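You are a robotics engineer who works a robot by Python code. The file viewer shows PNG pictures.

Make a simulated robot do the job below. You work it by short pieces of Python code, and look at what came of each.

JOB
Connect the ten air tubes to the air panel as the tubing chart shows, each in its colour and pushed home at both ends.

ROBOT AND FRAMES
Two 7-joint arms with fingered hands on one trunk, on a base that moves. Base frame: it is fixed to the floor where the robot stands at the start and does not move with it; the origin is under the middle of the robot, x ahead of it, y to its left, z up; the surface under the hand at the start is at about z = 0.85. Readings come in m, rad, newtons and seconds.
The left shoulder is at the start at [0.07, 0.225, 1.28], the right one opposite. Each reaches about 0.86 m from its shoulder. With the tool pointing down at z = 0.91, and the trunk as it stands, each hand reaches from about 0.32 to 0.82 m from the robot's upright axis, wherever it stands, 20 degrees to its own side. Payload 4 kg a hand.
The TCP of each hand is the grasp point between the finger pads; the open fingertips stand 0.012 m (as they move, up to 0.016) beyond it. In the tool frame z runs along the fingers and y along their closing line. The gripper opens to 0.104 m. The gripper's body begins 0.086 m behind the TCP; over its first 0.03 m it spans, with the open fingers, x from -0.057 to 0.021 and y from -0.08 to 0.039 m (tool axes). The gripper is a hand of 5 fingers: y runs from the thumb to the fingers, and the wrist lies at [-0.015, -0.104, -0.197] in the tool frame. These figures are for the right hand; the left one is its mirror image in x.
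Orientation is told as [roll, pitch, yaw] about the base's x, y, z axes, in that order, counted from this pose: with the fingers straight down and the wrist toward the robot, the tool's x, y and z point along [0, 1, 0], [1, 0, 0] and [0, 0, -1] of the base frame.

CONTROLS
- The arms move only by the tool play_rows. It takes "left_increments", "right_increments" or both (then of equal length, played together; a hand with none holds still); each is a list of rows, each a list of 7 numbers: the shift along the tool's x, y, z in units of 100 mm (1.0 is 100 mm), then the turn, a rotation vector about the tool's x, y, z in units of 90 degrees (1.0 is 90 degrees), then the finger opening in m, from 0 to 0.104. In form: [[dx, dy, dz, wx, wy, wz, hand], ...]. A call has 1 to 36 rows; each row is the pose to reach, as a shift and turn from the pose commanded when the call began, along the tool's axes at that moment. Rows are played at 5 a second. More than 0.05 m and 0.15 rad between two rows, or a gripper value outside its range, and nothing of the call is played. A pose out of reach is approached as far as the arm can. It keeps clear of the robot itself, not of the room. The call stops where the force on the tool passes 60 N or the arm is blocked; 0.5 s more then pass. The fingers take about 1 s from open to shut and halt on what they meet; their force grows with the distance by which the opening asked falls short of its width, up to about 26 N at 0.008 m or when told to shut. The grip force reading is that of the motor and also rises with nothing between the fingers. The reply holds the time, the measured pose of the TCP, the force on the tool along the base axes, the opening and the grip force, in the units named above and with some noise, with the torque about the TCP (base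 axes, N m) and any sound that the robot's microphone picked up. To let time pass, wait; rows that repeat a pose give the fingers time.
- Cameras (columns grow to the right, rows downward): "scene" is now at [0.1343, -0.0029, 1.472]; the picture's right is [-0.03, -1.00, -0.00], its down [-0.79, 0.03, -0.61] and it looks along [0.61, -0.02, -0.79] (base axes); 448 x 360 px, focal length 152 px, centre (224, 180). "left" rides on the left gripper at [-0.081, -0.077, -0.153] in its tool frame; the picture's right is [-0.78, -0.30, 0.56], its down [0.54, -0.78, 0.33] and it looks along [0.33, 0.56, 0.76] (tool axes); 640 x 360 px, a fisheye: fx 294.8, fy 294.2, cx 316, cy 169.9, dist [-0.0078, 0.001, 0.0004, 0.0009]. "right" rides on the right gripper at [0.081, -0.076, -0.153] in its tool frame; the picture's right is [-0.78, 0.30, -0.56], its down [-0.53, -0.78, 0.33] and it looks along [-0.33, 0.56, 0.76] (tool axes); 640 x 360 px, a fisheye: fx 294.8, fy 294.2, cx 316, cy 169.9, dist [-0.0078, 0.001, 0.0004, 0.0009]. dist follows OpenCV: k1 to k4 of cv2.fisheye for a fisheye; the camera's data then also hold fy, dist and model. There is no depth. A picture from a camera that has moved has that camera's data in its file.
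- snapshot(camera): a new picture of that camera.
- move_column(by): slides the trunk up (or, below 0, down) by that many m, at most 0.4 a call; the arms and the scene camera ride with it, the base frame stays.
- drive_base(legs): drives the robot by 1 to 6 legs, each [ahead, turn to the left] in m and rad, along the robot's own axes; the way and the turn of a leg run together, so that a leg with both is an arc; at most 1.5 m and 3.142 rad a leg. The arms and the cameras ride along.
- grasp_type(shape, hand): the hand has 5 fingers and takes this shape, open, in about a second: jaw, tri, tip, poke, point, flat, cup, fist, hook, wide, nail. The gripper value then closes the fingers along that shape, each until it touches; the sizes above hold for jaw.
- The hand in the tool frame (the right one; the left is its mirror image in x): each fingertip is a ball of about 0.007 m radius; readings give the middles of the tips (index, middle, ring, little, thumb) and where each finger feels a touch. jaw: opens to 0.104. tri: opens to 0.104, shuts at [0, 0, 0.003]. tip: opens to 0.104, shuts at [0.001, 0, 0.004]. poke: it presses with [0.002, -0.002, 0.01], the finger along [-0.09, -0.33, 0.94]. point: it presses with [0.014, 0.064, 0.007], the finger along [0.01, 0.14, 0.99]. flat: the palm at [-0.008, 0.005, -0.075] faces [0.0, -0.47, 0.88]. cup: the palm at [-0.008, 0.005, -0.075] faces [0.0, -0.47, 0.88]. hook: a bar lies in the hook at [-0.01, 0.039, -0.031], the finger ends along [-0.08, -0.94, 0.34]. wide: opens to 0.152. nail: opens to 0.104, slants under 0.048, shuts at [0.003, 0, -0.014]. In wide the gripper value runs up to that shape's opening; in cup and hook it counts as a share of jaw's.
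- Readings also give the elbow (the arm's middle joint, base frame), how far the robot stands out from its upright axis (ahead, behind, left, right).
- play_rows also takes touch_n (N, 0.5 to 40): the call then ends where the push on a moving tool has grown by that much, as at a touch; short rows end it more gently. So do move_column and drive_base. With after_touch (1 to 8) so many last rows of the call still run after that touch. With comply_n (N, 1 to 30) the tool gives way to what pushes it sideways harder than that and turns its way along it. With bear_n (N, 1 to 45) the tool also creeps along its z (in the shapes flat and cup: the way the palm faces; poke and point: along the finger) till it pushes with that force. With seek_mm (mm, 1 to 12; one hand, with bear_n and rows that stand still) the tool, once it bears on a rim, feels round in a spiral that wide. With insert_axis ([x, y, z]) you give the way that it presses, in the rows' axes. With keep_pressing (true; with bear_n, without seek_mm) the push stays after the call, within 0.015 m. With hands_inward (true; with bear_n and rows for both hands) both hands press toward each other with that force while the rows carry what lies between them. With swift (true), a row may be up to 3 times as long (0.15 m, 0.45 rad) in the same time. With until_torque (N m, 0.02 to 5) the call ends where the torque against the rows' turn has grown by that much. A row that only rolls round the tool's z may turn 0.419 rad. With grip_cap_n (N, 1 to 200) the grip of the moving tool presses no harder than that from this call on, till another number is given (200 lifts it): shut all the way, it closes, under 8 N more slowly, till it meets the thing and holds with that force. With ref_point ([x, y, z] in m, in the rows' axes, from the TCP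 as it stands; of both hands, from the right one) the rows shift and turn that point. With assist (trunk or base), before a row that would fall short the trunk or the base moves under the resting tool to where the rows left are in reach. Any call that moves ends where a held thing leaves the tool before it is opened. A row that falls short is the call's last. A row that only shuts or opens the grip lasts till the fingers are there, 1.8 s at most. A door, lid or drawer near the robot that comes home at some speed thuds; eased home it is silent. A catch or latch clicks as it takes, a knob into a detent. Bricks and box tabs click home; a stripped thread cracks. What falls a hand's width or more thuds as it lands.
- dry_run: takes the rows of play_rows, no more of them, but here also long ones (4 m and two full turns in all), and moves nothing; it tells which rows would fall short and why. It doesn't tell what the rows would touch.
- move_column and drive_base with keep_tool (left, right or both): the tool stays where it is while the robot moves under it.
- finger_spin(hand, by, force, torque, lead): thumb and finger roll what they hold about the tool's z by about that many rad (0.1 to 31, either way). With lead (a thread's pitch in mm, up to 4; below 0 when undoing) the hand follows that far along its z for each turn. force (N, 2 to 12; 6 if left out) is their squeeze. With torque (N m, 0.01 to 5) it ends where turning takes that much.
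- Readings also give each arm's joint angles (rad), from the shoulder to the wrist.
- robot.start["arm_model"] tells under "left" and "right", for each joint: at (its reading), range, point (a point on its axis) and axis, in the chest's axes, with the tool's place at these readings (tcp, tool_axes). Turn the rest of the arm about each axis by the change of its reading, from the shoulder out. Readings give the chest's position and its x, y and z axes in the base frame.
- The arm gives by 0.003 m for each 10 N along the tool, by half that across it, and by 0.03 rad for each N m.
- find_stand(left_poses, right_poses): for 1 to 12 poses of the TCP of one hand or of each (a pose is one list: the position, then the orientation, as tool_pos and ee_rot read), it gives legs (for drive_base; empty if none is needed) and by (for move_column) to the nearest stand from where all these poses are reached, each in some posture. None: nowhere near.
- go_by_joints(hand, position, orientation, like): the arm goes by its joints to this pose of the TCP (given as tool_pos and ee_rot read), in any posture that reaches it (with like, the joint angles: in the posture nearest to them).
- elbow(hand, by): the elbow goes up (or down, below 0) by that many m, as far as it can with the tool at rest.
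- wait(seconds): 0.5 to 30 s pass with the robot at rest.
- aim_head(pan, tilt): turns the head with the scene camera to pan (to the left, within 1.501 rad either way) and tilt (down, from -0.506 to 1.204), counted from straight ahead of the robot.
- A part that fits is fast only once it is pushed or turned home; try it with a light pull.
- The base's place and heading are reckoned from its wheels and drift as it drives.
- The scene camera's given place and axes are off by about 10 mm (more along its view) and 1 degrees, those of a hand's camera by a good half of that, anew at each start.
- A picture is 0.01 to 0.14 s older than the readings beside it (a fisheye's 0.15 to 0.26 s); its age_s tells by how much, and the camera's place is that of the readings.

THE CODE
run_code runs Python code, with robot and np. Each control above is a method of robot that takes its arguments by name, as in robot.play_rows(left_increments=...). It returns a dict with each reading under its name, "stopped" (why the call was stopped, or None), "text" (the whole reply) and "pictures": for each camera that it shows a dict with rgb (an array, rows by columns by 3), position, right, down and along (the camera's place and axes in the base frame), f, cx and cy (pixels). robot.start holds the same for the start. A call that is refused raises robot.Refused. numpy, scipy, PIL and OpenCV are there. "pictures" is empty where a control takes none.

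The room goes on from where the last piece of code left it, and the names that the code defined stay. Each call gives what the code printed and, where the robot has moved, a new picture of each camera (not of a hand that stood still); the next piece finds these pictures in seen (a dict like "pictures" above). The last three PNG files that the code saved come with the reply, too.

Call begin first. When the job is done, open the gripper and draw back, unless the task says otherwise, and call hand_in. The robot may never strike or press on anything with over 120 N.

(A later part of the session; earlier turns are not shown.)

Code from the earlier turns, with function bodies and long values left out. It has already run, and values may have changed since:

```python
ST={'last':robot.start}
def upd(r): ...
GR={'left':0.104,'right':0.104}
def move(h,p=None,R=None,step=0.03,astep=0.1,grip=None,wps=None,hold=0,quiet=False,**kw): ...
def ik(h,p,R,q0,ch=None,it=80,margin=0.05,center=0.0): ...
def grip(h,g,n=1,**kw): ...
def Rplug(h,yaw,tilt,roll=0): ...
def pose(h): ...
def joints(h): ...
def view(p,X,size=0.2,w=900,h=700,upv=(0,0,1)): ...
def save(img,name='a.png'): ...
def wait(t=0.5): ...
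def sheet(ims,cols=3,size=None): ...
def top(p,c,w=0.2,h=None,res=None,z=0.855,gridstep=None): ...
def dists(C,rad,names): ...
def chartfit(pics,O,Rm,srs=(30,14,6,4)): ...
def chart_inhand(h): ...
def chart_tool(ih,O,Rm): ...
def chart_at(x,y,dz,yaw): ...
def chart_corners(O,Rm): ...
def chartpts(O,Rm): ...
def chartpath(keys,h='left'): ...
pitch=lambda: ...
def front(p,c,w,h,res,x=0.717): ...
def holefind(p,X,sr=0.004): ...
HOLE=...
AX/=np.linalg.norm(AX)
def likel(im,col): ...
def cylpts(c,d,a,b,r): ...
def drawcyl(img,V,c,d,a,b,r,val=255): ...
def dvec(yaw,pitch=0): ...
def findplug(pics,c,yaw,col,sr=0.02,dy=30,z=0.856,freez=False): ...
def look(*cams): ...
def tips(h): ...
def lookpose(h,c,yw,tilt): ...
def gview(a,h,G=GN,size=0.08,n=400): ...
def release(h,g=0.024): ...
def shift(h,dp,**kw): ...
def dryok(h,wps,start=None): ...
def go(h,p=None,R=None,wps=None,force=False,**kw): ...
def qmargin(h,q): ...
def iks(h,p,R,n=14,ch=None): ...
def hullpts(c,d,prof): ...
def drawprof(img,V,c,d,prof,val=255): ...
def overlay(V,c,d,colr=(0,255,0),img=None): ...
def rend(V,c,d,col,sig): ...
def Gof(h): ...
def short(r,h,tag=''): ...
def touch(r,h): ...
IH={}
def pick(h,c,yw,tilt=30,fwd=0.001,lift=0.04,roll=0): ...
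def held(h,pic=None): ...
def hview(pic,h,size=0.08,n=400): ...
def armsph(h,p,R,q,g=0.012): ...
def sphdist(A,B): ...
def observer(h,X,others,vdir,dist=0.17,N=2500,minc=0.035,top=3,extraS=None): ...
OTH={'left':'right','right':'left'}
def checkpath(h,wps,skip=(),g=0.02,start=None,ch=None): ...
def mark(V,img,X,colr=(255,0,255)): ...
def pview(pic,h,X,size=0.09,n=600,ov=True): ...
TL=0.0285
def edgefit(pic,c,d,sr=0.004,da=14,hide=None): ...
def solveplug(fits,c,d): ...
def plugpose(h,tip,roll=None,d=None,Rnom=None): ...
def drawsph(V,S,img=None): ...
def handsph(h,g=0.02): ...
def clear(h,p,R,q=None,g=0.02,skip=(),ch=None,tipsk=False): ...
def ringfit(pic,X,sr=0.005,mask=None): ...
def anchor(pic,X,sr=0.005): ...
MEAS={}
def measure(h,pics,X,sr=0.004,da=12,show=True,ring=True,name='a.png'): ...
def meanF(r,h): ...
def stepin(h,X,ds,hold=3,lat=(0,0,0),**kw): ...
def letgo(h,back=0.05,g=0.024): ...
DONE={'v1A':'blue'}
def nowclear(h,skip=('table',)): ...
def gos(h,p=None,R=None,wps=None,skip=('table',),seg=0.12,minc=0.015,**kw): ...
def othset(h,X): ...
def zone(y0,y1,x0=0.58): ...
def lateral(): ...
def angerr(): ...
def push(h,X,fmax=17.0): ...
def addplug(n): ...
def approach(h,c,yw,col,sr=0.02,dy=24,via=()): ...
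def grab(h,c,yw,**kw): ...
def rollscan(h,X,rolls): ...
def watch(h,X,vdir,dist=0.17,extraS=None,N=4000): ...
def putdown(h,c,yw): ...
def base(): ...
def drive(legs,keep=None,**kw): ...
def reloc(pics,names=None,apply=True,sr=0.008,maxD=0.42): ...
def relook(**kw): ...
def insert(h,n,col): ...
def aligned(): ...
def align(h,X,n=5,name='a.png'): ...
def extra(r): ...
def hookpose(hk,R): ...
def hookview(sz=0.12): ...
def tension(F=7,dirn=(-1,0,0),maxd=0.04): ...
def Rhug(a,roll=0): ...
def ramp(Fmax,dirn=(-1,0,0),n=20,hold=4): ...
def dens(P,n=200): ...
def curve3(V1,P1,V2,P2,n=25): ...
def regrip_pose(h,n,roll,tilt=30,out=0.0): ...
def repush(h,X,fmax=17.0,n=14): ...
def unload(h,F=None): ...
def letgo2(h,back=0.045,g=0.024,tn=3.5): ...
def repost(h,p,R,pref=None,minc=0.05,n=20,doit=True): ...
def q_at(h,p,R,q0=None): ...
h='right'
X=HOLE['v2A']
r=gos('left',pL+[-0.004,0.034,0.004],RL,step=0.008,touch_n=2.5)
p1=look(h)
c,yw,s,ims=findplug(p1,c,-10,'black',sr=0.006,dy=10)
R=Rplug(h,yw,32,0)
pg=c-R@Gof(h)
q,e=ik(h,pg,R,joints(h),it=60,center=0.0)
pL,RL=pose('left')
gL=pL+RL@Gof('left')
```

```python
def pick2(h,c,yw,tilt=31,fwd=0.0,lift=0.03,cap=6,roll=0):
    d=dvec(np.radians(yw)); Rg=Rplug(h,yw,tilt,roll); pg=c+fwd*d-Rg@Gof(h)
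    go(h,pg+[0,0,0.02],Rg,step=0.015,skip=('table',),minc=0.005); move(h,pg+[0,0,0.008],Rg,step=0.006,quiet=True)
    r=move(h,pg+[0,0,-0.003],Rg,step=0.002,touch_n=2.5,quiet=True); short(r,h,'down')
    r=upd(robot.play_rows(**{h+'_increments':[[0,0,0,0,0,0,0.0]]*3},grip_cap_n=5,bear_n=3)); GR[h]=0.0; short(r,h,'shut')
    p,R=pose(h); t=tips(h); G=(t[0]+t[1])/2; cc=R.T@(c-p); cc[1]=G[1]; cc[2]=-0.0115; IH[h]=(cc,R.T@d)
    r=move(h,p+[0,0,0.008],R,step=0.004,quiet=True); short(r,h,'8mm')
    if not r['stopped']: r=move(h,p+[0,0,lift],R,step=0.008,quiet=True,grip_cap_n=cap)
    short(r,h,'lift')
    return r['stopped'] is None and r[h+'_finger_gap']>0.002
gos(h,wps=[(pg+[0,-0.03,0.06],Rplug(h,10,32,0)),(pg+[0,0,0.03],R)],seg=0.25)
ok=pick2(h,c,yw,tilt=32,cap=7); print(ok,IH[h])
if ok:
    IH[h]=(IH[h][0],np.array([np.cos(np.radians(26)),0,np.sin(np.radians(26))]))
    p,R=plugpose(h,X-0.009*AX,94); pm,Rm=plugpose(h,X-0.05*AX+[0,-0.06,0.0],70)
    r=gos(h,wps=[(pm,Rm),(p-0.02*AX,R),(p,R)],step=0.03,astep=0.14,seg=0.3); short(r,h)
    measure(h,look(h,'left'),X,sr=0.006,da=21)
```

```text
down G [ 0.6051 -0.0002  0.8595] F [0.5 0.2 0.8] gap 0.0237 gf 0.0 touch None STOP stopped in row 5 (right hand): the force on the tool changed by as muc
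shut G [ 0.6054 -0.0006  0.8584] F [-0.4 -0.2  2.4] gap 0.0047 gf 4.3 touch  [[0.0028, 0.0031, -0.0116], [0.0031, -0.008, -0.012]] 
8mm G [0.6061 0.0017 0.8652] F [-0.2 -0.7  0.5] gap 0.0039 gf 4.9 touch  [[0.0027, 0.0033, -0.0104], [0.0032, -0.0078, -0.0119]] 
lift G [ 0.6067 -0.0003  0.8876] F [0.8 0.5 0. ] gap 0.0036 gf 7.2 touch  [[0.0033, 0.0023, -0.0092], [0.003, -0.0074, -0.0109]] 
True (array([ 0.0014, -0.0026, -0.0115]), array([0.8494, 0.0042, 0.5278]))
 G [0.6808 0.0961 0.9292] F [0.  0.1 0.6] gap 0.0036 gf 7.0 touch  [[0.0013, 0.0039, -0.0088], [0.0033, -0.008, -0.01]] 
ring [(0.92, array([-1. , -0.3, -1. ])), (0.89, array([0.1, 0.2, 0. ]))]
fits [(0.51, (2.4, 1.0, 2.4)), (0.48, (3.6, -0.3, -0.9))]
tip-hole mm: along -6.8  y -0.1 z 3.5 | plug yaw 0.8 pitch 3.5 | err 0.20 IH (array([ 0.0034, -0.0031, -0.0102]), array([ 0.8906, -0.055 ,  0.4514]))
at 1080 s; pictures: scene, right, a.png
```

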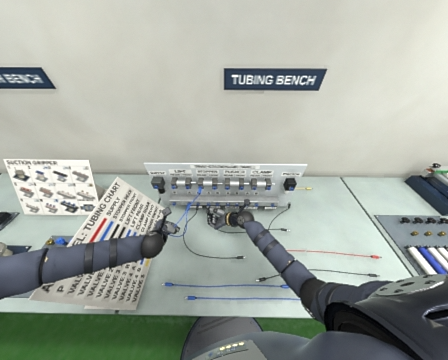

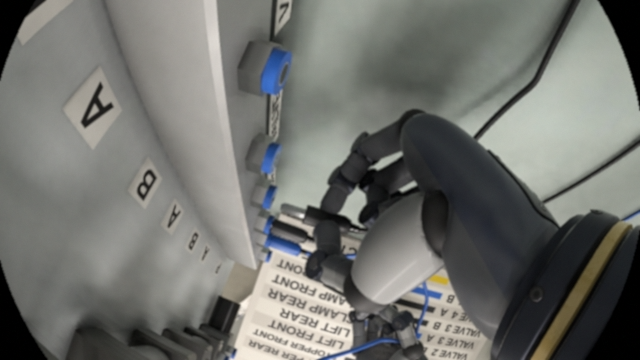

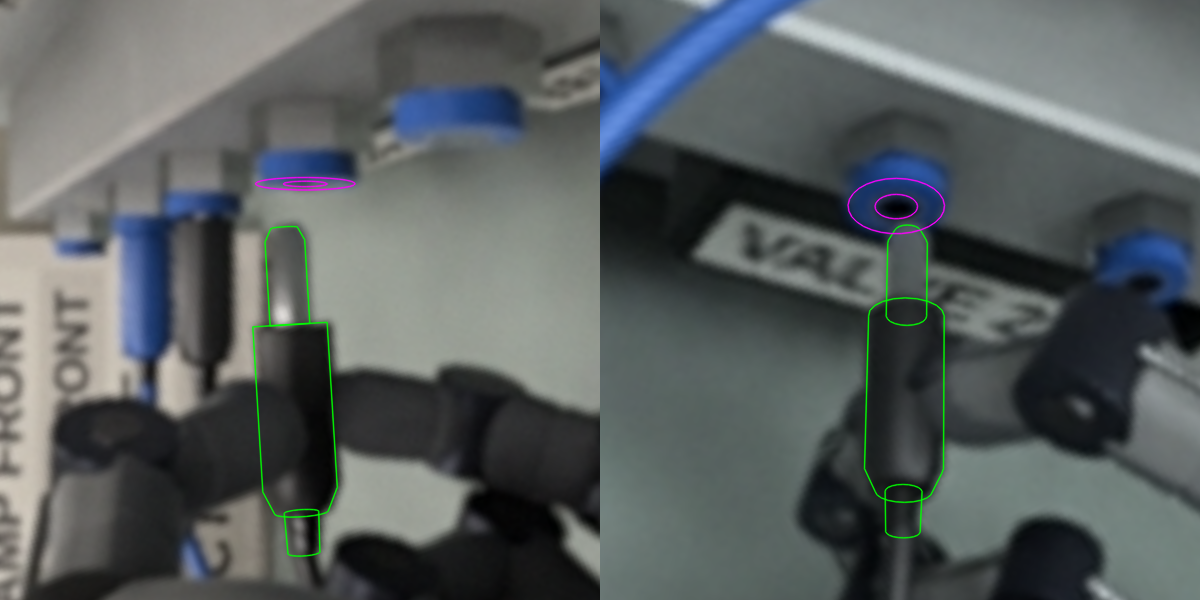

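```python
def push(h,X,fmax=17.0):
    o=MEAS['off']; lat=-(o-AX*(o@AX))*0.7; log=[]; snapd=False; firm=False
    def st(ds,lat=(0,0,0),**kw):
        r=shift(h,ds*AX+np.array(lat),step=0.002,hold=3,quiet=True,**kw); c,d=held(h); F=meanF(r,h); e=extra(r)
        log.append('%.1f:%.1f%s'%((c+TL*d-X)@AX*1000,-F@AX,'['+e+']' if e else '')); return r,(c+TL*d-X)@AX,F,e
    r,dep,F,e=st(-(o@AX)-0.0005,lat); res='?'
    for i in range(45):
        if not firm and dep>0.0035 : r=grip(h,0.0,3,grip_cap_n=26); firm=True; log.append('firm%.0f'%r[h+'_grasp_force'])
        r,dep,F,e=st(0.0015 if not snapd else 0.0012); snapd|='snap' in e; fl=F-AX*(F@AX)
        if r['stopped']: res='stopped '+r['stopped']; break
        if dep<0.003 and -F@AX>3.5: res='rim'; break
        if np.linalg.norm(fl)>6: res='side force %s'%F; break
        if snapd and -F@AX>fmax: res='home'; break
        if -F@AX>22 or dep>0.024: res='no snap'; break
    print(' '.join(log)); print('push:',res,'F',np.round(F,1),'gf',r[h+'_grasp_force']); log.clear()
    if res!='home': return False
    r,dep,F,e=st(-0.006)
    for i in range(14):
        r,dep,F,e=st(-0.0012)
        if F@AX>3 or e or r['stopped']: break
    held_=F@AX>3; pics=look(h,OTH[h]); save(sheet([view(p_,X-0.008*AX,0.05,450,450,upv=AX) for p_ in pics],2),'b.png')
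    st(0.002); print('pull',' '.join(log)); return held_
insert(h,'v2A','black')
```

```text
ring [(0.91, array([-0.7, -0.1, -0.5])), (0.92, array([0.2, 0.3, 0. ]))]
fits [(0.51, (-0.7, -0.1, -1.5)), (0.47, (0.2, -0.8, -0.3))]
tip-hole mm: along -7.0  y -0.1 z -1.3 | plug yaw -1.0 pitch -1.2 | err 0.40 IH (array([ 0.0034, -0.0036, -0.0109]), array([ 0.8998, -0.034 ,  0.435 ]))
ring [(0.91, array([-1.2,  0.4,  0.5])), (0.89, array([0.4, 0.4, 0.1]))]
fits [(0.51, (-1.0, 0.0, 0.6)), (0.48, (0.7, -0.4, -0.6))]
tip-hole mm: along -4.8  y -0.3 z 1.0 | plug yaw -1.0 pitch -0.5 | err 0.57 IH (array([ 0.0029, -0.0036, -0.0113]), array([ 0.8986, -0.0441,  0.4366]))
ring [(0.92, array([-0.6, -0.6, -1.9])), (0.9, array([0.2, 0.3, 0. ]))]
fits [(0.5, (-0.2, 0.0, -0.3)), (0.47, (0.2, 0.4, -0.6))]
tip-hole mm: along -4.9  y -0.6 z -0.2 | plug yaw -1.5 pitch -0.4 | err 0.15 IH (array([ 0.0025, -0.0034, -0.0109]), array([ 0.9032, -0.0477,  0.4265]))
-0.3:-0.3 0.4:0.1 1.6:1.0 3.7:2.4 firm14 5.8:2.4 6.3:3.5 5.3:5.8 8.3:4.6 10.4:4.8 10.5:7.9 10.1:8.6 11.2:9.7 11.6:12.1 11.8:13.7 11.8:14.5 11.9:16.3 13.4:18.9 13.7:19.6 14.7:20.9 15.2:23.0
push: no snap F [-23.   -4.3   3.3] gf 26.1
NOT HOME
at 1108 s; pictures: scene, right, left, a.png
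```

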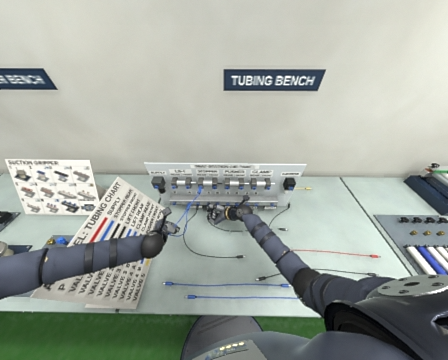

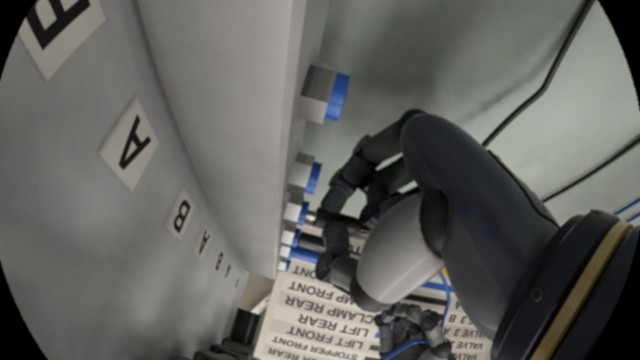

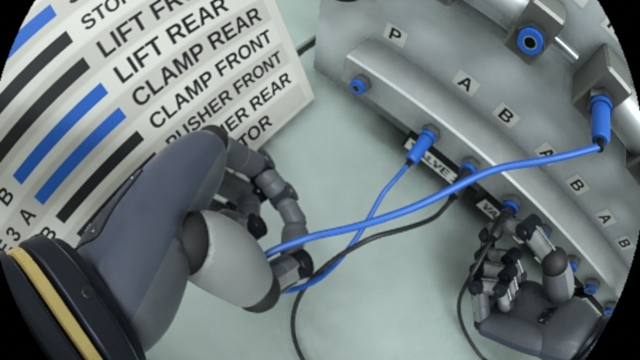

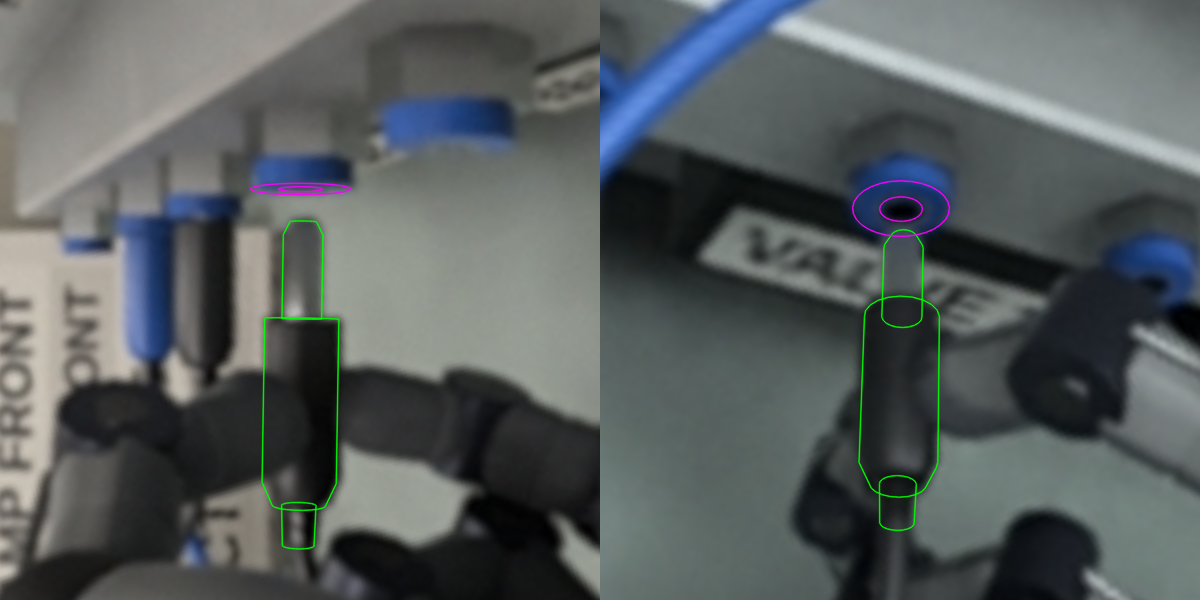

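```python
pics0=look(h,'left'); r=ST['last']; print(touch(r,h),r[h+'_finger_gap'],r[h+'_ft_torque'])
r=shift(h,-0.008*AX,step=0.002,hold=3,quiet=True); print(meanF(r,h),touch(r,h),r[h+'_ft_torque'])
pics=look(h,'left')
ims=[]
for p_ in list(pics0)+list(pics):
    q_,mx,dd=anchor(p_,X); V=view(q_,X-0.012*AX,0.06,450,450,upv=AX); im=V['rgb'].copy(); mark(V,im,X); ims.append(im)
save(sheet(ims,4),'a.png')
```

```text
[[0.0007, 0.0026, -0.0079], [-0.0009, -0.0073, -0.0112]] 0.0016 [-0.01, -0.02, -0.15]
[-9.8235 -3.0506  2.98  ]  [[0.0013, 0.0026, -0.0092], [-0.0019, -0.0071, -0.0109]] [-0.04, 0.05, -0.07]
at 1113 s; pictures: scene, a.png
```

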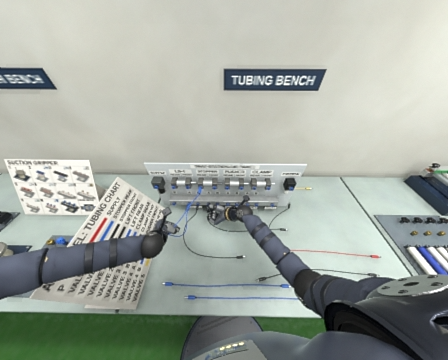

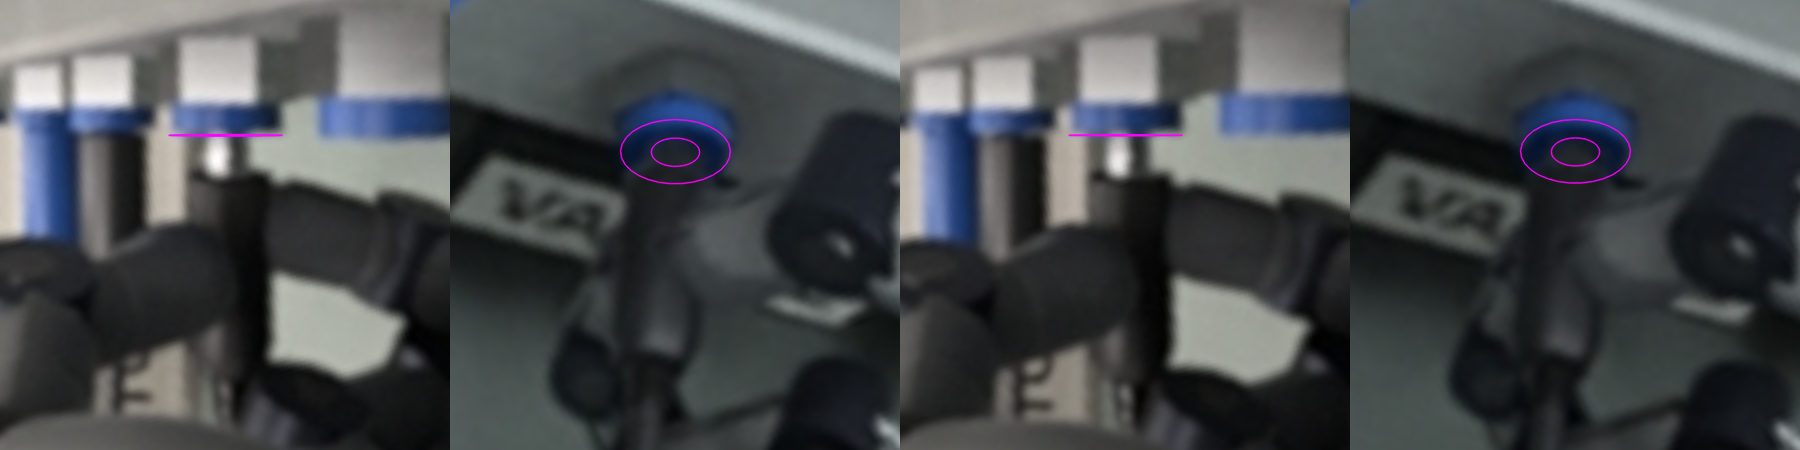

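```python
print(unload(h))
r=grip(h,0.02,4); short(r,h,'open')
p,R=pose(h); tgt=X-(0.0145+0.006+0.001)*AX-R@np.array([0.0025,-0.0025,-0.0135])
print('shift',(tgt-p)*1000)
pa=look(h,'left')
r=move(h,tgt,R,step=0.002,touch_n=2.5,quiet=True); short(r,h,'repos')
pb=look(h,'left')
ims=[]
for p_ in list(pa)+list(pb):
    q_,mx,dd=anchor(p_,X); V=view(q_,X-0.012*AX,0.06,450,450,upv=AX); im=V['rgb'].copy(); mark(V,im,X); ims.append(im)
save(sheet(ims,4),'a.png')
```

```text
[-1.1257 -2.1242  0.99  ]
open G [0.7029 0.0995 0.9264] F [-0.4 -0.6  0.3] gap 0.0212 gf 0.2 touch None 
shift [-6.3433 -0.325   1.7639]
repos G [0.6962 0.0985 0.9293] F [ 0.1 -0.5 -0.2] gap 0.0212 gf 0.1 touch None
at 1122 s; pictures: scene, right, a.png
```

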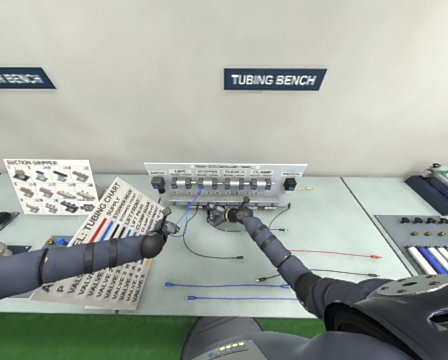

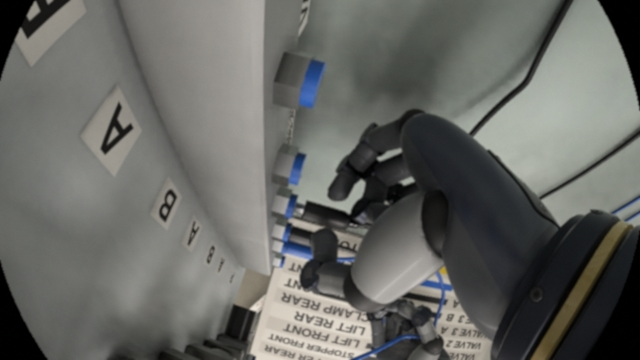

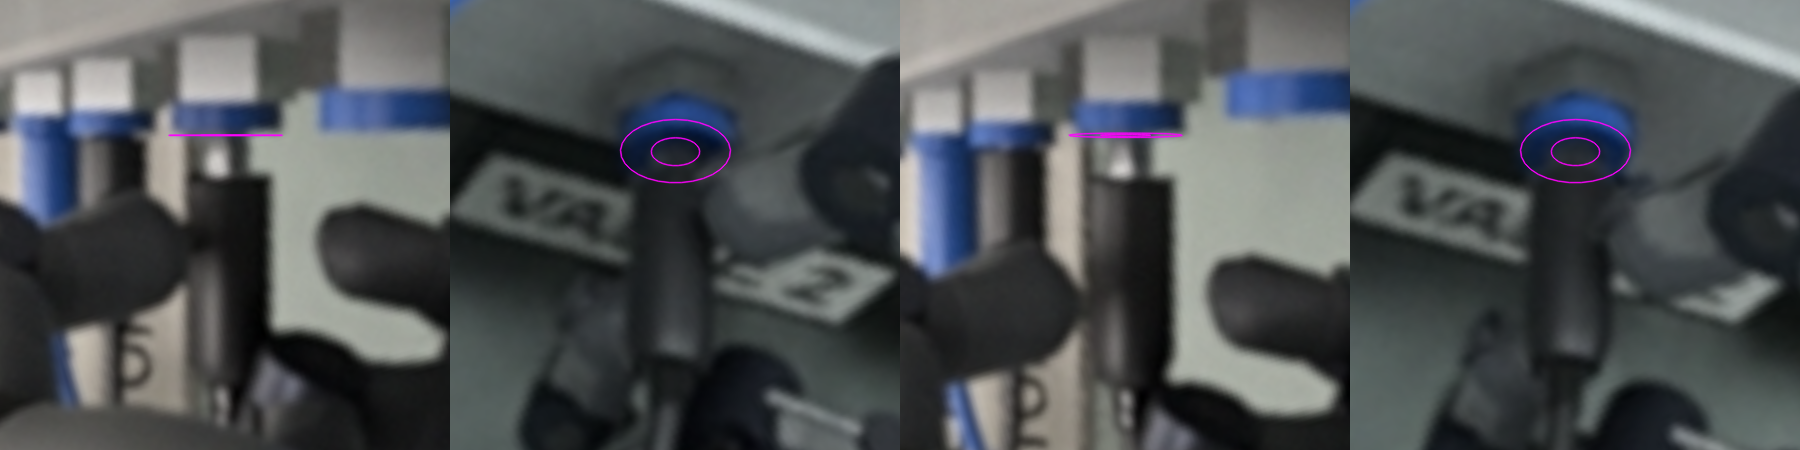

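```python
def repush(h,X,fmax=17.0,n=24,need=False,k=0.00022):
    log=[]; snapd=False; p0=pose(h)[0]; F=meanF(wait(),h)
    for i in range(n):
        fl=F-AX*(F@AX); lat=k*fl if np.linalg.norm(fl)>0.8 else 0*fl
        r=shift(h,0.0014*AX+lat,step=0.003,hold=3,quiet=True); F=meanF(r,h); e=extra(r); fl=F-AX*(F@AX); snapd|='snap' in e
        log.append('%.1f:%.1f(%.1f)%s'%((pose(h)[0]-p0)@AX*1000,-F@AX,np.linalg.norm(fl),'['+e+']' if e else ''))
        if r['stopped'] or np.linalg.norm(fl)>7 or -F@AX>(fmax if snapd or not need else 22): break
    print(' '.join(log),'F',F.round(1),'gf',r[h+'_grasp_force'],r['stopped'],touch(r,h)); return snapd and -F@AX>fmax
r=grip(h,0.0,5,grip_cap_n=26); short(r,h,'shut')
print(repush(h,X,need=True))
pb=look(h,'left')
save(sheet([view(p_,X-0.012*AX,0.06,450,450,upv=AX)['rgb'] for p_ in pb],2),'a.png')
```

```text
shut G [0.696  0.0983 0.9295] F [-0.4 -0.2 -0. ] gap 0.0042 gf 11.7 touch  [[0.0039, 0.0038, -0.0094], [0.0047, -0.0067, -0.0105]] 
0.2:3.0(0.1) 0.2:4.6(0.8) 0.3:6.3(0.3) 0.4:8.1(1.0) 0.6:9.8(0.4) 2.3:10.6(0.1) 2.4:11.1(0.3) 2.4:12.7(0.3) 3.4:14.7(1.2) 6.6:10.2(0.5)[heard: snap] 6.7:12.6(0.3) 6.8:14.8(1.7) 7.1:16.8(0.8) 7.7:18.7(1.1) F [-18.7  -0.7   0.7] gf 25.7 None  [[0.0008, 0.0038, -0.0088], [0.0023, -0.0058, -0.0094]]
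True
at 1140 s; pictures: scene, right, a.png
```

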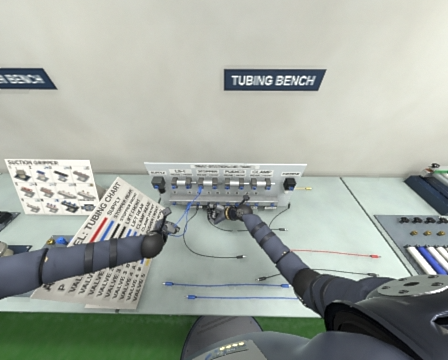

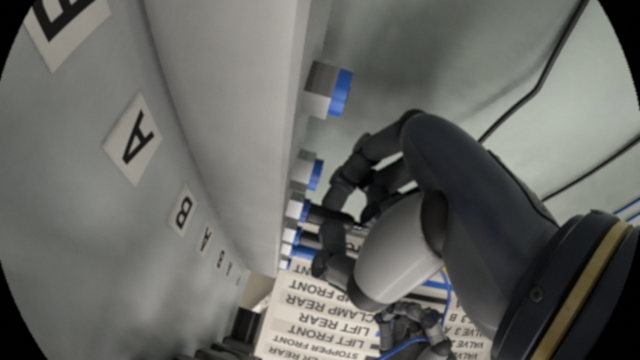

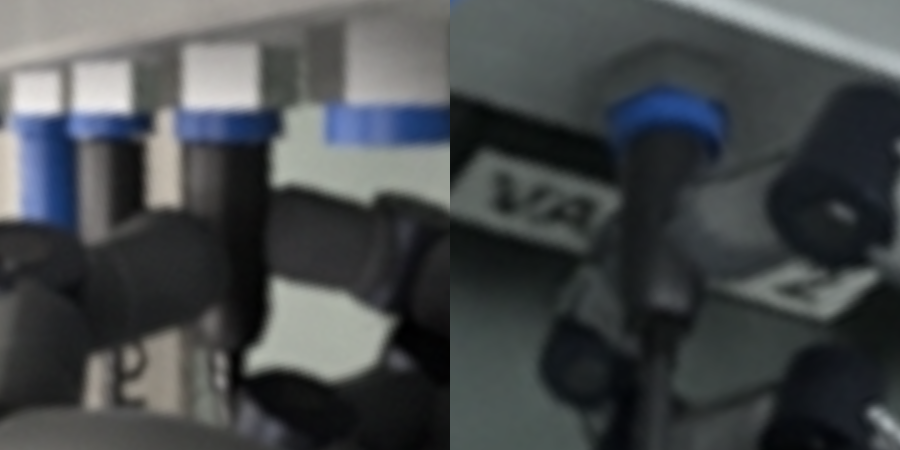

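```python
DONE['v2A']='black'; addplug('v2A')
print(unload(h)); r=letgo2(h,0.05)
p,R=pose(h)
if not r['stopped']:
    r=move(h,p+[-0.04,-0.04,0.02],R,step=0.01,touch_n=3,quiet=True); short(r,h)
if not r['stopped']:
    gos(h,wps=[([0.55,-0.06,1.0],Rplug(h,45,28,45)),([0.50,-0.10,1.0],Rplug(h,75,25,10))],seg=0.25)
p1,pl,ps=look(h,'left','scene')
save(np.hstack([top(p1,[0.52,0.0],0.6,0.45,0.0008,z=0.855,gridstep=0.05),top(ps,[0.52,-0.1],0.8,0.45,0.0008,z=0.855,gridstep=0.05)]),'a.png'); print(joints(h))
```

```text
[-1.1811  1.579  -0.02  ]
letgo G [0.6774 0.0536 0.9281] F [ 0.4 -0.5 -0.6] gap 0.0248 gf 0.1 touch None 
 G [0.6369 0.0145 0.9491] F [ 0.1  0.7 -0.1] gap 0.0248 gf 0.0 touch None 
ik warn 0.0197 [-0.28  1.07 -0.52  2.46  0.11 -1.21  1.87]
[-0.265  1.077 -0.538  2.496  0.105 -1.208  1.876]
at 1159 s; pictures: scene, right, a.png
```

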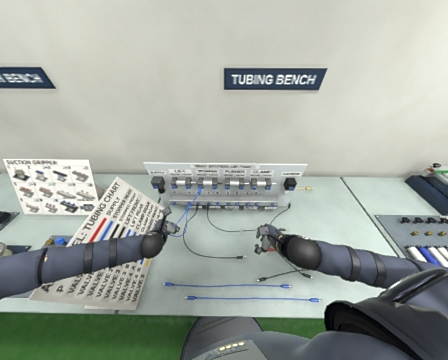

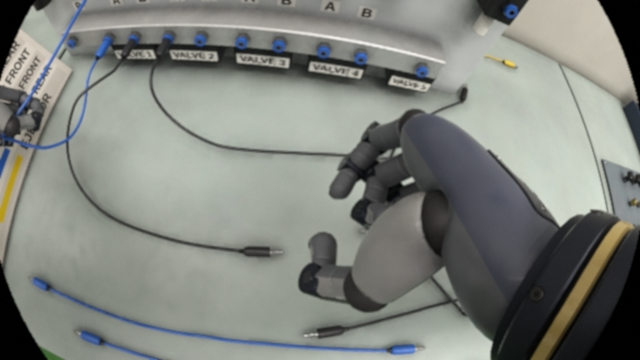

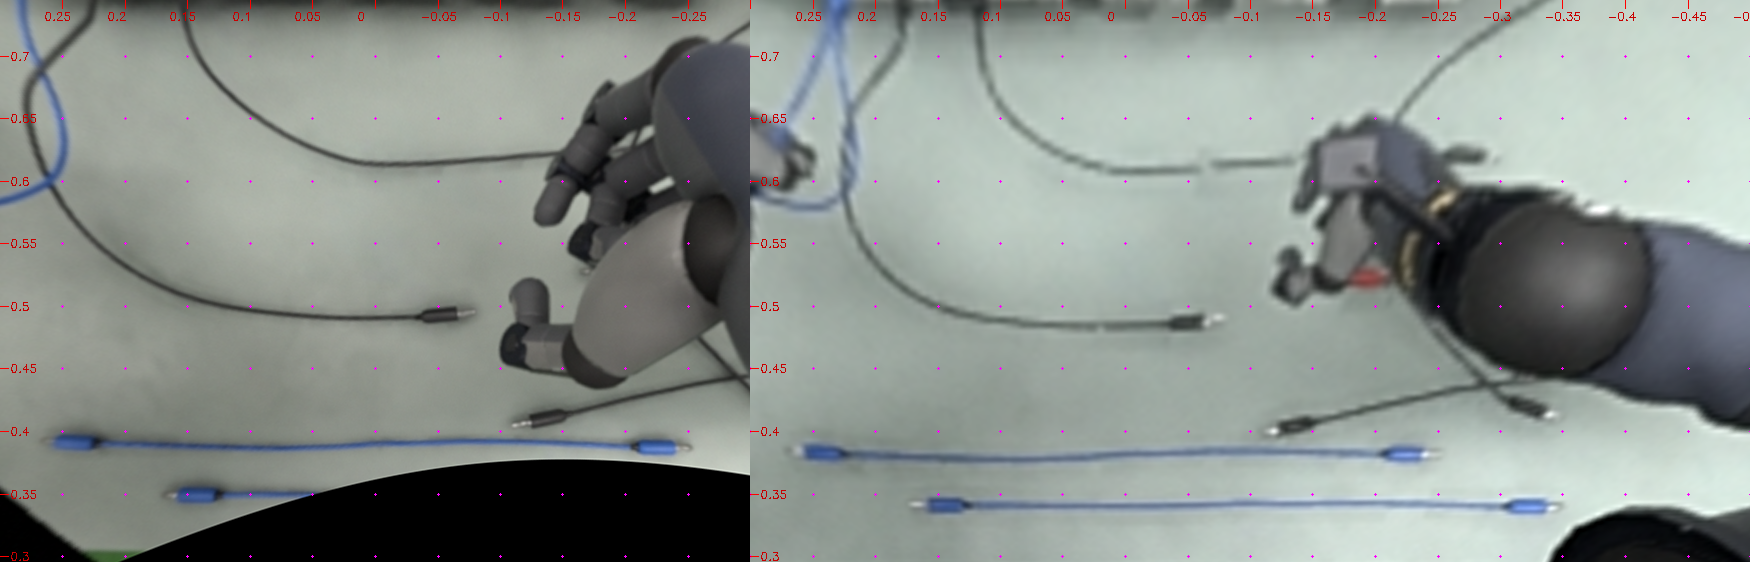

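```python
print(joints('left'))
r=drive([[-0.10,0]],keep='left'); short(r,'left'); print(joints('left'),nowclear('left'))
relook()
for c_,yw in (([0.35,0.147,0.856],90),([0.39,0.245,0.856],90)):
    R=Rplug(h,yw,30,0); p=np.array(c_)-R@Gof(h); W_=[(p+[0.04,-0.1,0.1],R),(p+[0,0,0.04],R),(p,R)]
    print(dryok(h,W_),checkpath(h,W_,('table',)))
```

```text
[ 1.168  0.595 -1.951  1.827  0.234 -1.061  2.777]
base [ 0.0263 -0.0296 17.876   1.3772] None 
 G [0.5906 0.234  0.9539] F [-0.   0.3 -0.2] gap 0.0 gf 8.2 touch None 
[ 1.223  0.475 -1.918  1.464  0.431 -0.826  2.602] (0.051, 'chart11', 7)
reloc [-0.0009  0.0008 -0.0047] n 4 err px 1.19
(True, 'every row is in reach') ((0.124, 'other', 0), 0.0009, array([-0.09,  0.12, -0.94,  1.65, -0.61, -0.91,  1.67]))
(True, 'every row is in reach') ((0.04, 'other', 0), 0.0, array([ 0.15, -0.11, -0.99,  1.3 , -0.58, -0.92,  1.74]))
at 1165 s; pictures: scene, right
```

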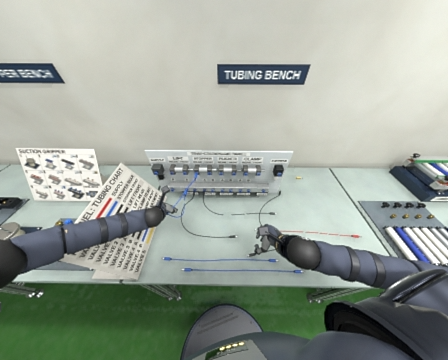

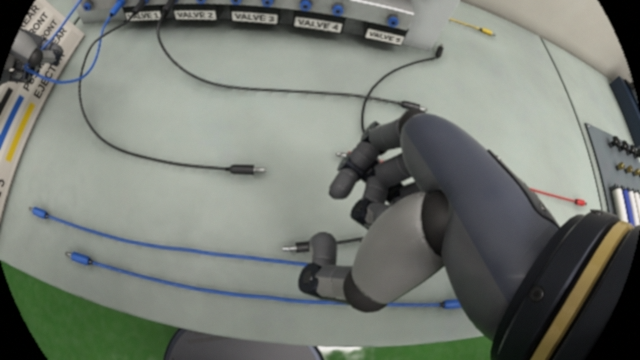

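```python
c,yw=approach(h,[0.39,0.245],88,'blue',via=[([0.38,0.06,0.95],Rplug(h,88,30,0))]); print(c,yw,joints(h))
IH[h]=(np.array([0.002,-0.003,-0.0105]),np.array([np.cos(0.43),0,np.sin(0.43)]))
X=HOLE['v2B']; rollscan(h,X,[10,20,25,30,35,40,45,50,90,95])
```

```text
plug blue [0.3891 0.2345 0.856 ] 86.8 ncc 0.95
right t 1171.4 pos [0.3894 0.2052 0.891 ] rpy [29.9  0.  -1.9] F [ 0.2 -0.3 -0.2] gap 0.0248 gf 0.0 q [ 0.13  0.04 -1.04  1.61 -0.49 -1.11  1.71] stop None 
[0.3891 0.2345 0.856 ] 86.75242711217525 [ 0.134  0.042 -1.042  1.609 -0.49  -1.107  1.707]
[(10, (0.015, 'p_v2A', 15)), (20, (0.012, 'c_v3A', 3)), (25, (0.012, 'c_v3A', 3)), (30, (0.012, 'c_v3A', 3)), (35, (0.012, 'c_v3A', 3)), (40, (0.012, 'c_v3A', 3)), (45, (0.011, 'cyl', 20)), (50, (0.006, 'cyl', 20)), (90, (0.015, 'cyl', 20)), (95, (0.022, 'c_v3A', 15))]
at 1171 s; pictures: scene, right, a.png
```

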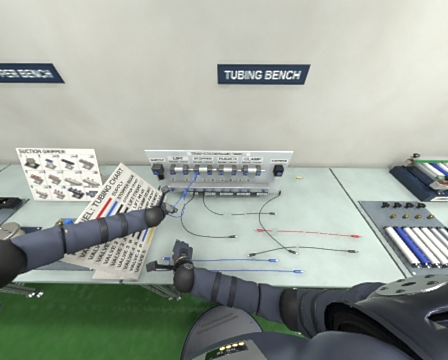

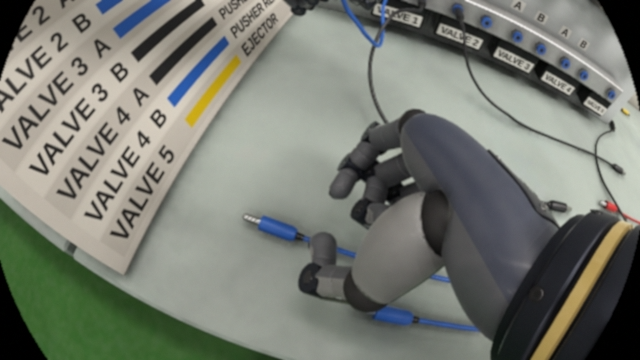

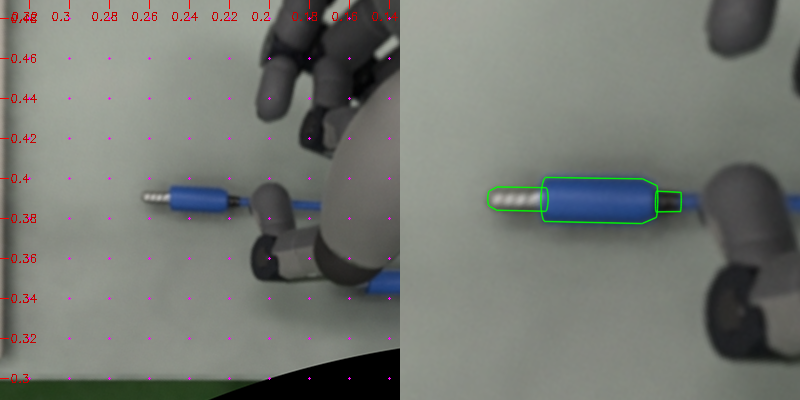

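```python
def carrypath(h,X,roll,vias,so=0.009):
    W_=[]
    for tip,yw_,ro_ in vias: W_.append(plugpose(h,np.array(tip),ro_,d=dvec(np.radians(yw_))))
    p,R=plugpose(h,X-so*AX,roll); return W_+[(p-0.025*AX,R),(p,R)]
vias=[([0.42,0.16,0.90],70,10),([0.55,0.04,0.925],30,30)]
W_=carrypath(h,X,38,vias); print(dryok(h,W_),checkpath(h,W_,('table',),g=0.006))
pl=look('left'); V=view(pl,X-0.02*AX,0.15,600,600); p,R=W_[-1]; s=handsph(h,0.006); s[[0,1,2,14],2]=[-0.014,-0.014,-0.018,-0.018]
save(drawsph(V,(p+s[:,:3]@R.T,s[:,3])),'a.png')
```

```text
(True, 'every row is in reach') ((0.017, 'p_v2A', 14), 0.0, array([ 0.52, -0.16, -0.13,  1.14, -0.27, -1.4 ,  2.35]))
at 1174 s; pictures: scene, a.png
```

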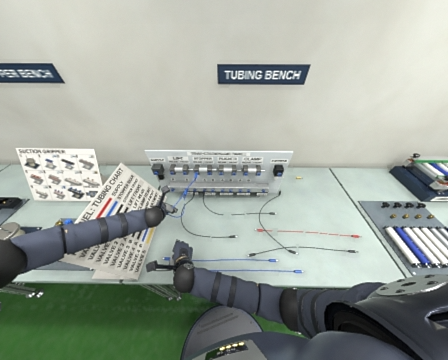

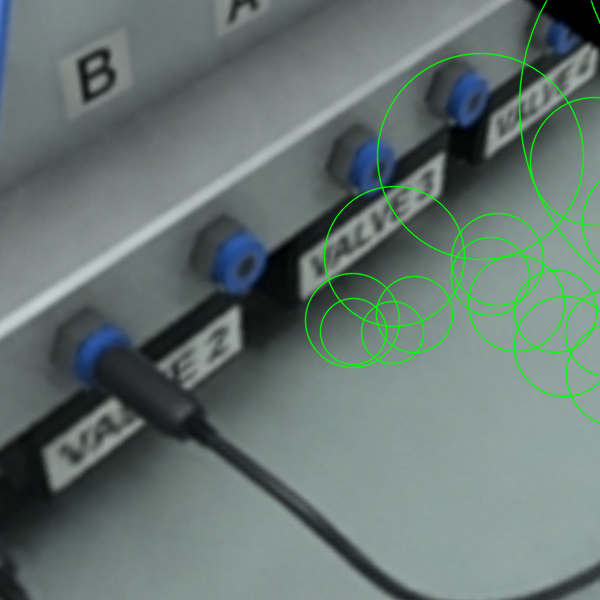

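```python
vias=[([0.42,0.15,0.90],70,10),([0.54,0.02,0.935],30,50),([0.63,0.02,0.94],5,90)]
W_=carrypath(h,X,94,vias); print(dryok(h,W_),checkpath(h,W_,('table',),g=0.006))
def setIH(h,t=26):
    s=1 if h=='right' else -1; IH[h]=(IH[h][0],np.array([s*np.cos(np.radians(t)),0,np.sin(np.radians(t))]))
if dryok(h,W_)[0]:
  ok=pick2(h,c,yw,tilt=32,cap=7); print(ok,IH[h])
  if ok:
    setIH(h); W_=carrypath(h,X,94,vias)
    r=gos(h,wps=W_[:-1],step=0.03,astep=0.14,seg=0.3); short(r,h)
    r=move(h,*W_[-1],step=0.008,touch_n=3,quiet=True); short(r,h)
    measure(h,look(h,'left'),X,sr=0.006,da=21)
```

```text
(True, 'every row is in reach') ((0.033, 'c_v2B', 1), 0.0, array([ 0.34,  0.06, -0.02,  1.11,  0.98, -0.91,  1.95]))
down G [0.3892 0.2349 0.8586] F [-0.2  0.7  1. ] gap 0.025 gf 0.0 touch  [-, [-0.0018, -0.0233, -0.0069]] STOP stopped in row 5 (right hand): the force on the tool changed by as muc
shut G [0.3888 0.2355 0.8582] F [-0.3 -0.4  3. ] gap 0.0053 gf 5.0 touch  [[0.0021, 0.0063, -0.0122], [0.0026, -0.0079, -0.0131]] 
8mm G [0.3885 0.2347 0.8644] F [ 0.6 -0.6 -0.7] gap 0.0054 gf 2.8 touch  [[0.0032, 0.0041, -0.0123], [0.0031, -0.0075, -0.0136]] 
lift G [0.388  0.2341 0.8882] F [-0.4  0.2  0.2] gap 0.0054 gf 2.9 touch  [[0.0028, 0.0047, -0.0124], [0.0032, -0.0073, -0.0133]] 
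True (array([ 0.0005, -0.0022, -0.0115]), array([ 0.8462, -0.0018,  0.5329]))
 G [0.6539 0.0534 0.9275] F [ 0.2  1.3 -0.5] gap 0.0044 gf 3.4 touch  [[0.0033, 0.0036, -0.0125], [0.0026, -0.0077, -0.0113]] 
 G [0.6833 0.0508 0.9277] F [ 0.1 -0.6 -0.6] gap 0.0041 gf 2.9 touch  [[0.0028, 0.0033, -0.0123], [0.0016, -0.0078, -0.0119]] 
ring [(0.89, array([-1.2, -0. , -0.5])), (0.89, array([-0.5,  0. , -0.4]))]
fits [(0.51, (2.3, 1.7, 5.7)), (0.44, (3.9, -1.1, -2.1))]
tip-hole mm: along -4.2  y 0.7 z 3.0 | plug yaw 1.5 pitch 5.6 | err 0.32 IH (array([ 0.0029, -0.0027, -0.0105]), array([ 0.8802, -0.0932,  0.4654]))
at 1195 s; pictures: scene, right, a.png
```

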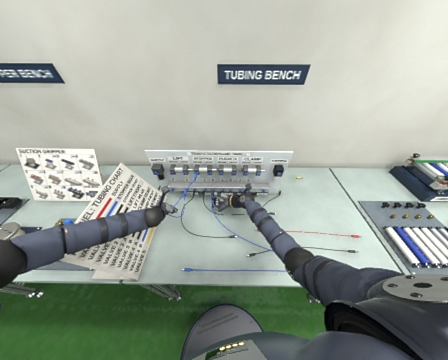

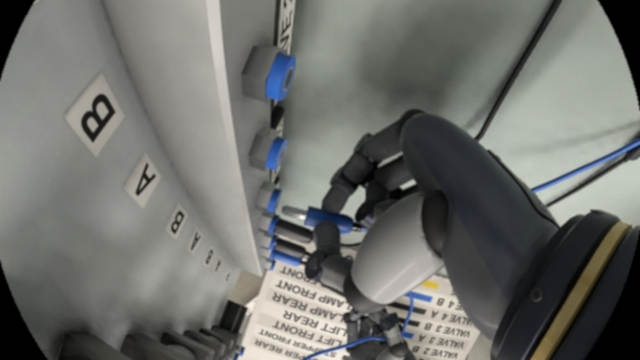

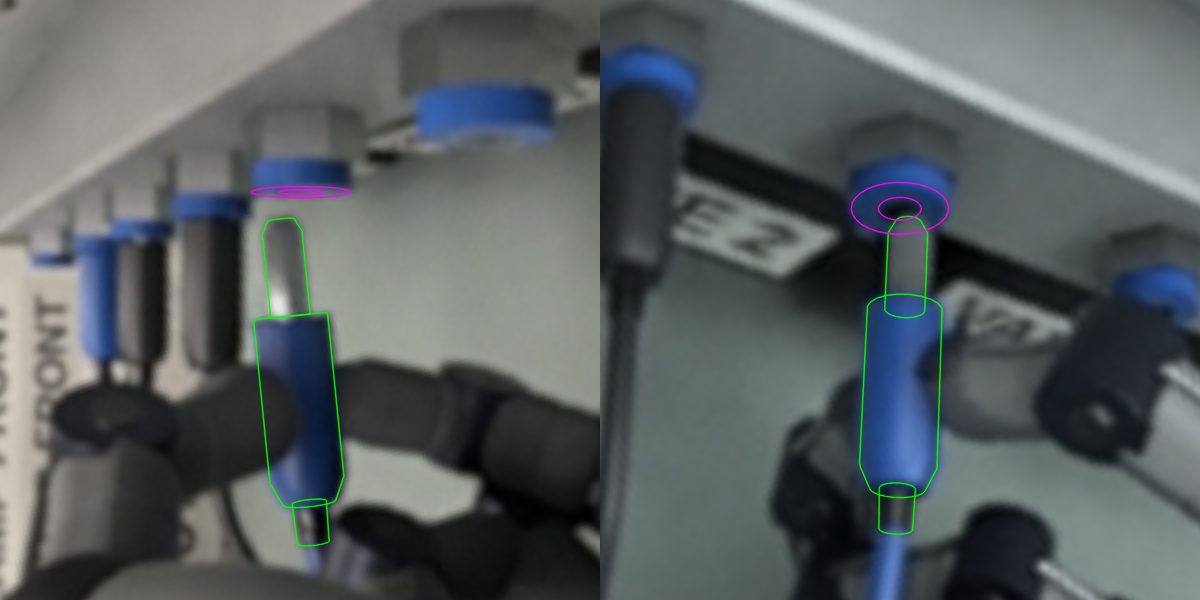

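```python
def push(h,X,fmax=17.0):
    o=MEAS['off']; lat=-(o-AX*(o@AX))*0.7; log=[]
    def st(ds,lat=(0,0,0),**kw):
        r=shift(h,ds*AX+np.array(lat),step=0.002,hold=3,quiet=True,**kw); c,d=held(h); F=meanF(r,h); e=extra(r)
        log.append('%.1f:%.1f%s'%((c+TL*d-X)@AX*1000,-F@AX,'['+e+']' if e else '')); return r,(c+TL*d-X)@AX,F,e
    r,dep,F,e=st(-(o@AX)-0.0005,lat); res='?'; tot=0
    for i in range(9):
        r,dep,F,e=st(0.0015); tot+=0.0015
        if r['stopped']: res='stopped '+r['stopped']; break
        if dep<0.003 and -F@AX>3.5: res='rim'; break
        if tot>0.0055 and dep>0.004: res='in'; break
    print(' '.join(log),res,touch(r,h))
    pics=look(h,OTH[h]); ims=[view(p_,X-0.012*AX,0.06,400,400,upv=AX)['rgb'] for p_ in pics]
    ok=False
    if res=='in':
        r=grip(h,0.0,3,grip_cap_n=26); ok=repush(h,X,fmax,need=True)
        pics=look(h,OTH[h]); ims+=[view(p_,X-0.012*AX,0.06,400,400,upv=AX)['rgb'] for p_ in pics]
    save(sheet(ims,len(ims)),'b.png'); return ok
insert(h,'v2B','blue')
```

```text
ring [(0.89, array([-0.3, -0.1, -0.3])), (0.93, array([-0.6,  0. , -0.5]))]
fits [(0.51, (-1.5, 0.3, 0.9)), (0.47, (-0.4, 0.8, -0.3))]
tip-hole mm: along -6.7  y 0.4 z 0.4 | plug yaw 0.5 pitch 0.7 | err 0.32 IH (array([ 0.0013, -0.0023, -0.0102]), array([ 0.8763, -0.1066,  0.4698]))
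-0.8:-0.3 1.2:0.0 0.8:0.4 2.8:1.5 4.1:2.3 in  [[0.0013, 0.0031, -0.0085], [0.0039, -0.0079, -0.009]]
-0.1:1.5(1.8) 0.4:3.6(1.3) 1.8:3.2(1.6) 3.3:3.3(1.0) 3.5:4.2(0.8) 3.9:6.9(0.3) 3.7:7.2(0.5) 6.1:7.4(0.7) 5.4:8.5(1.1) 6.2:9.7(1.0) 6.6:11.6(1.4) 9.0:9.4(0.9) 11.0:9.6(0.8)[heard: snap] 11.2:11.0(0.9) 11.3:12.7(0.1) 11.0:15.8(0.7) 11.5:18.1(2.4) F [-18.1  -2.1   0.8] gf 26.0 None  [[0.0019, 0.0034, -0.0088], [0.0031, -0.0066, -0.0095]]
HOME v2B
at 1223 s; pictures: scene, right, a.png, b.png
```

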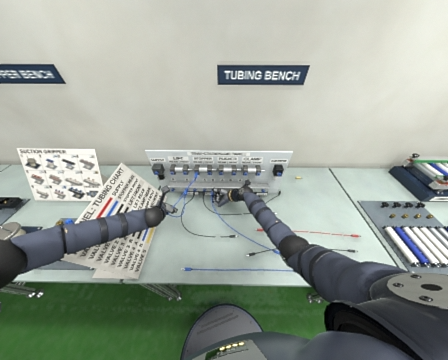

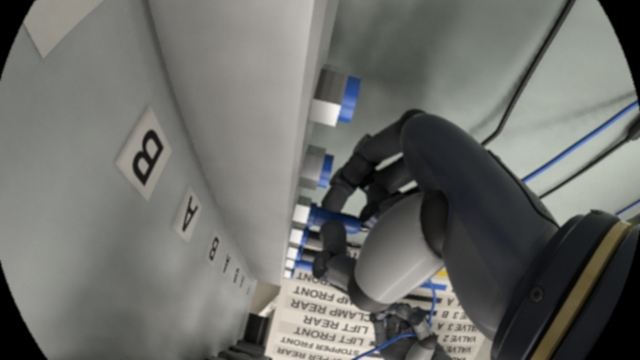

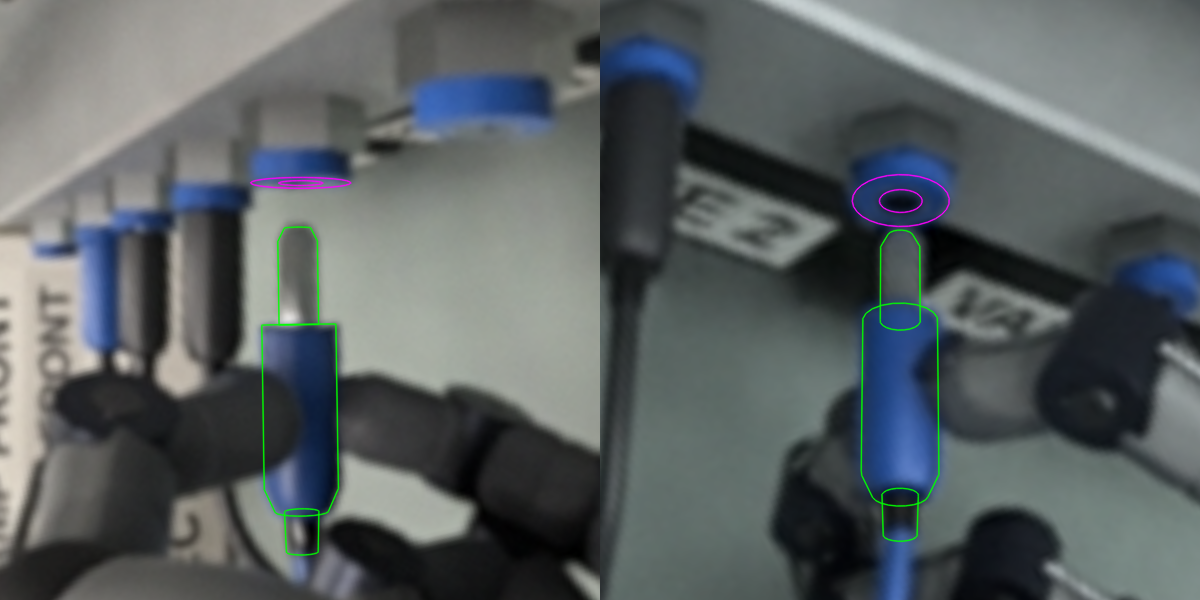

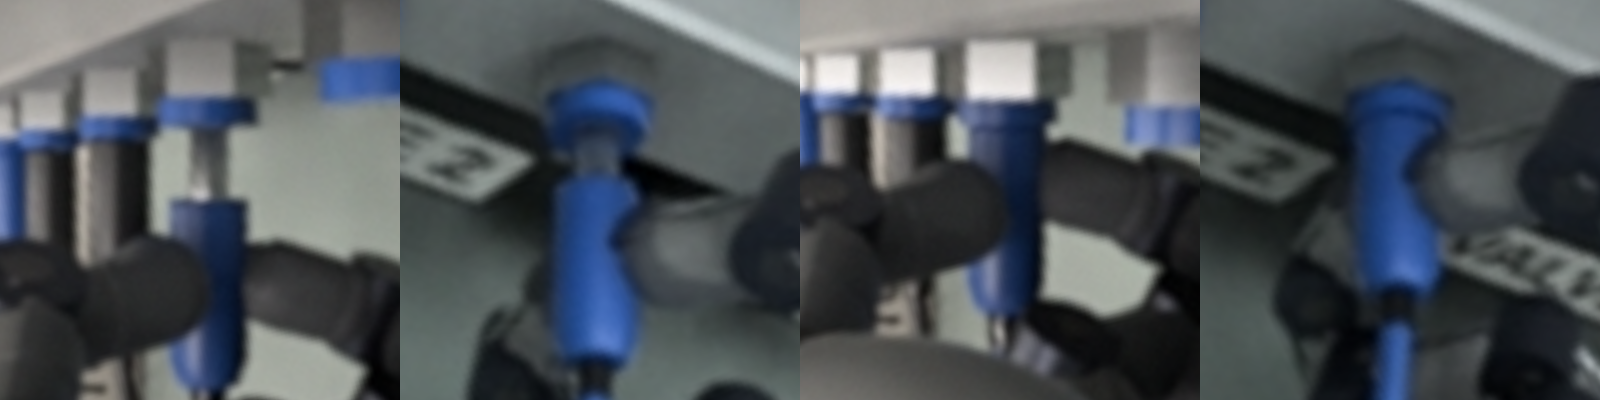

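```python
def sideout(h):
    print(unload(h)); r=letgo2(h,0.05); p,R=pose(h)
    if not r['stopped']: r=move(h,p+[-0.04,-0.04,0.03],R,step=0.01,touch_n=3,quiet=True); short(r,h)
    return r['stopped'] is None
if sideout(h):
    gos(h,wps=[([0.56,-0.12,1.02],Rplug(h,45,28,45)),([0.52,-0.30,1.05],Rplug(h,85,20,0))],seg=0.25)
p1,pl,ps=look(h,'left','scene')
save(np.hstack([top(p1,[0.52,-0.05],0.7,0.5,0.0007,z=0.855,gridstep=0.05)]),'a.png'); print(joints(h))
```

```text
[-1.5777  0.4612 -4.41  ]
letgo G [0.6805 0.0049 0.9293] F [1.1 0.3 0. ] gap 0.0244 gf 0.0 touch None 
 G [ 0.6408 -0.0344  0.9599] F [0.4 0.2 0. ] gap 0.0244 gf 0.1 touch None 
[-0.937  1.077  0.595  2.218  0.81  -0.761  0.993]
at 1243 s; pictures: scene, right, a.png
```

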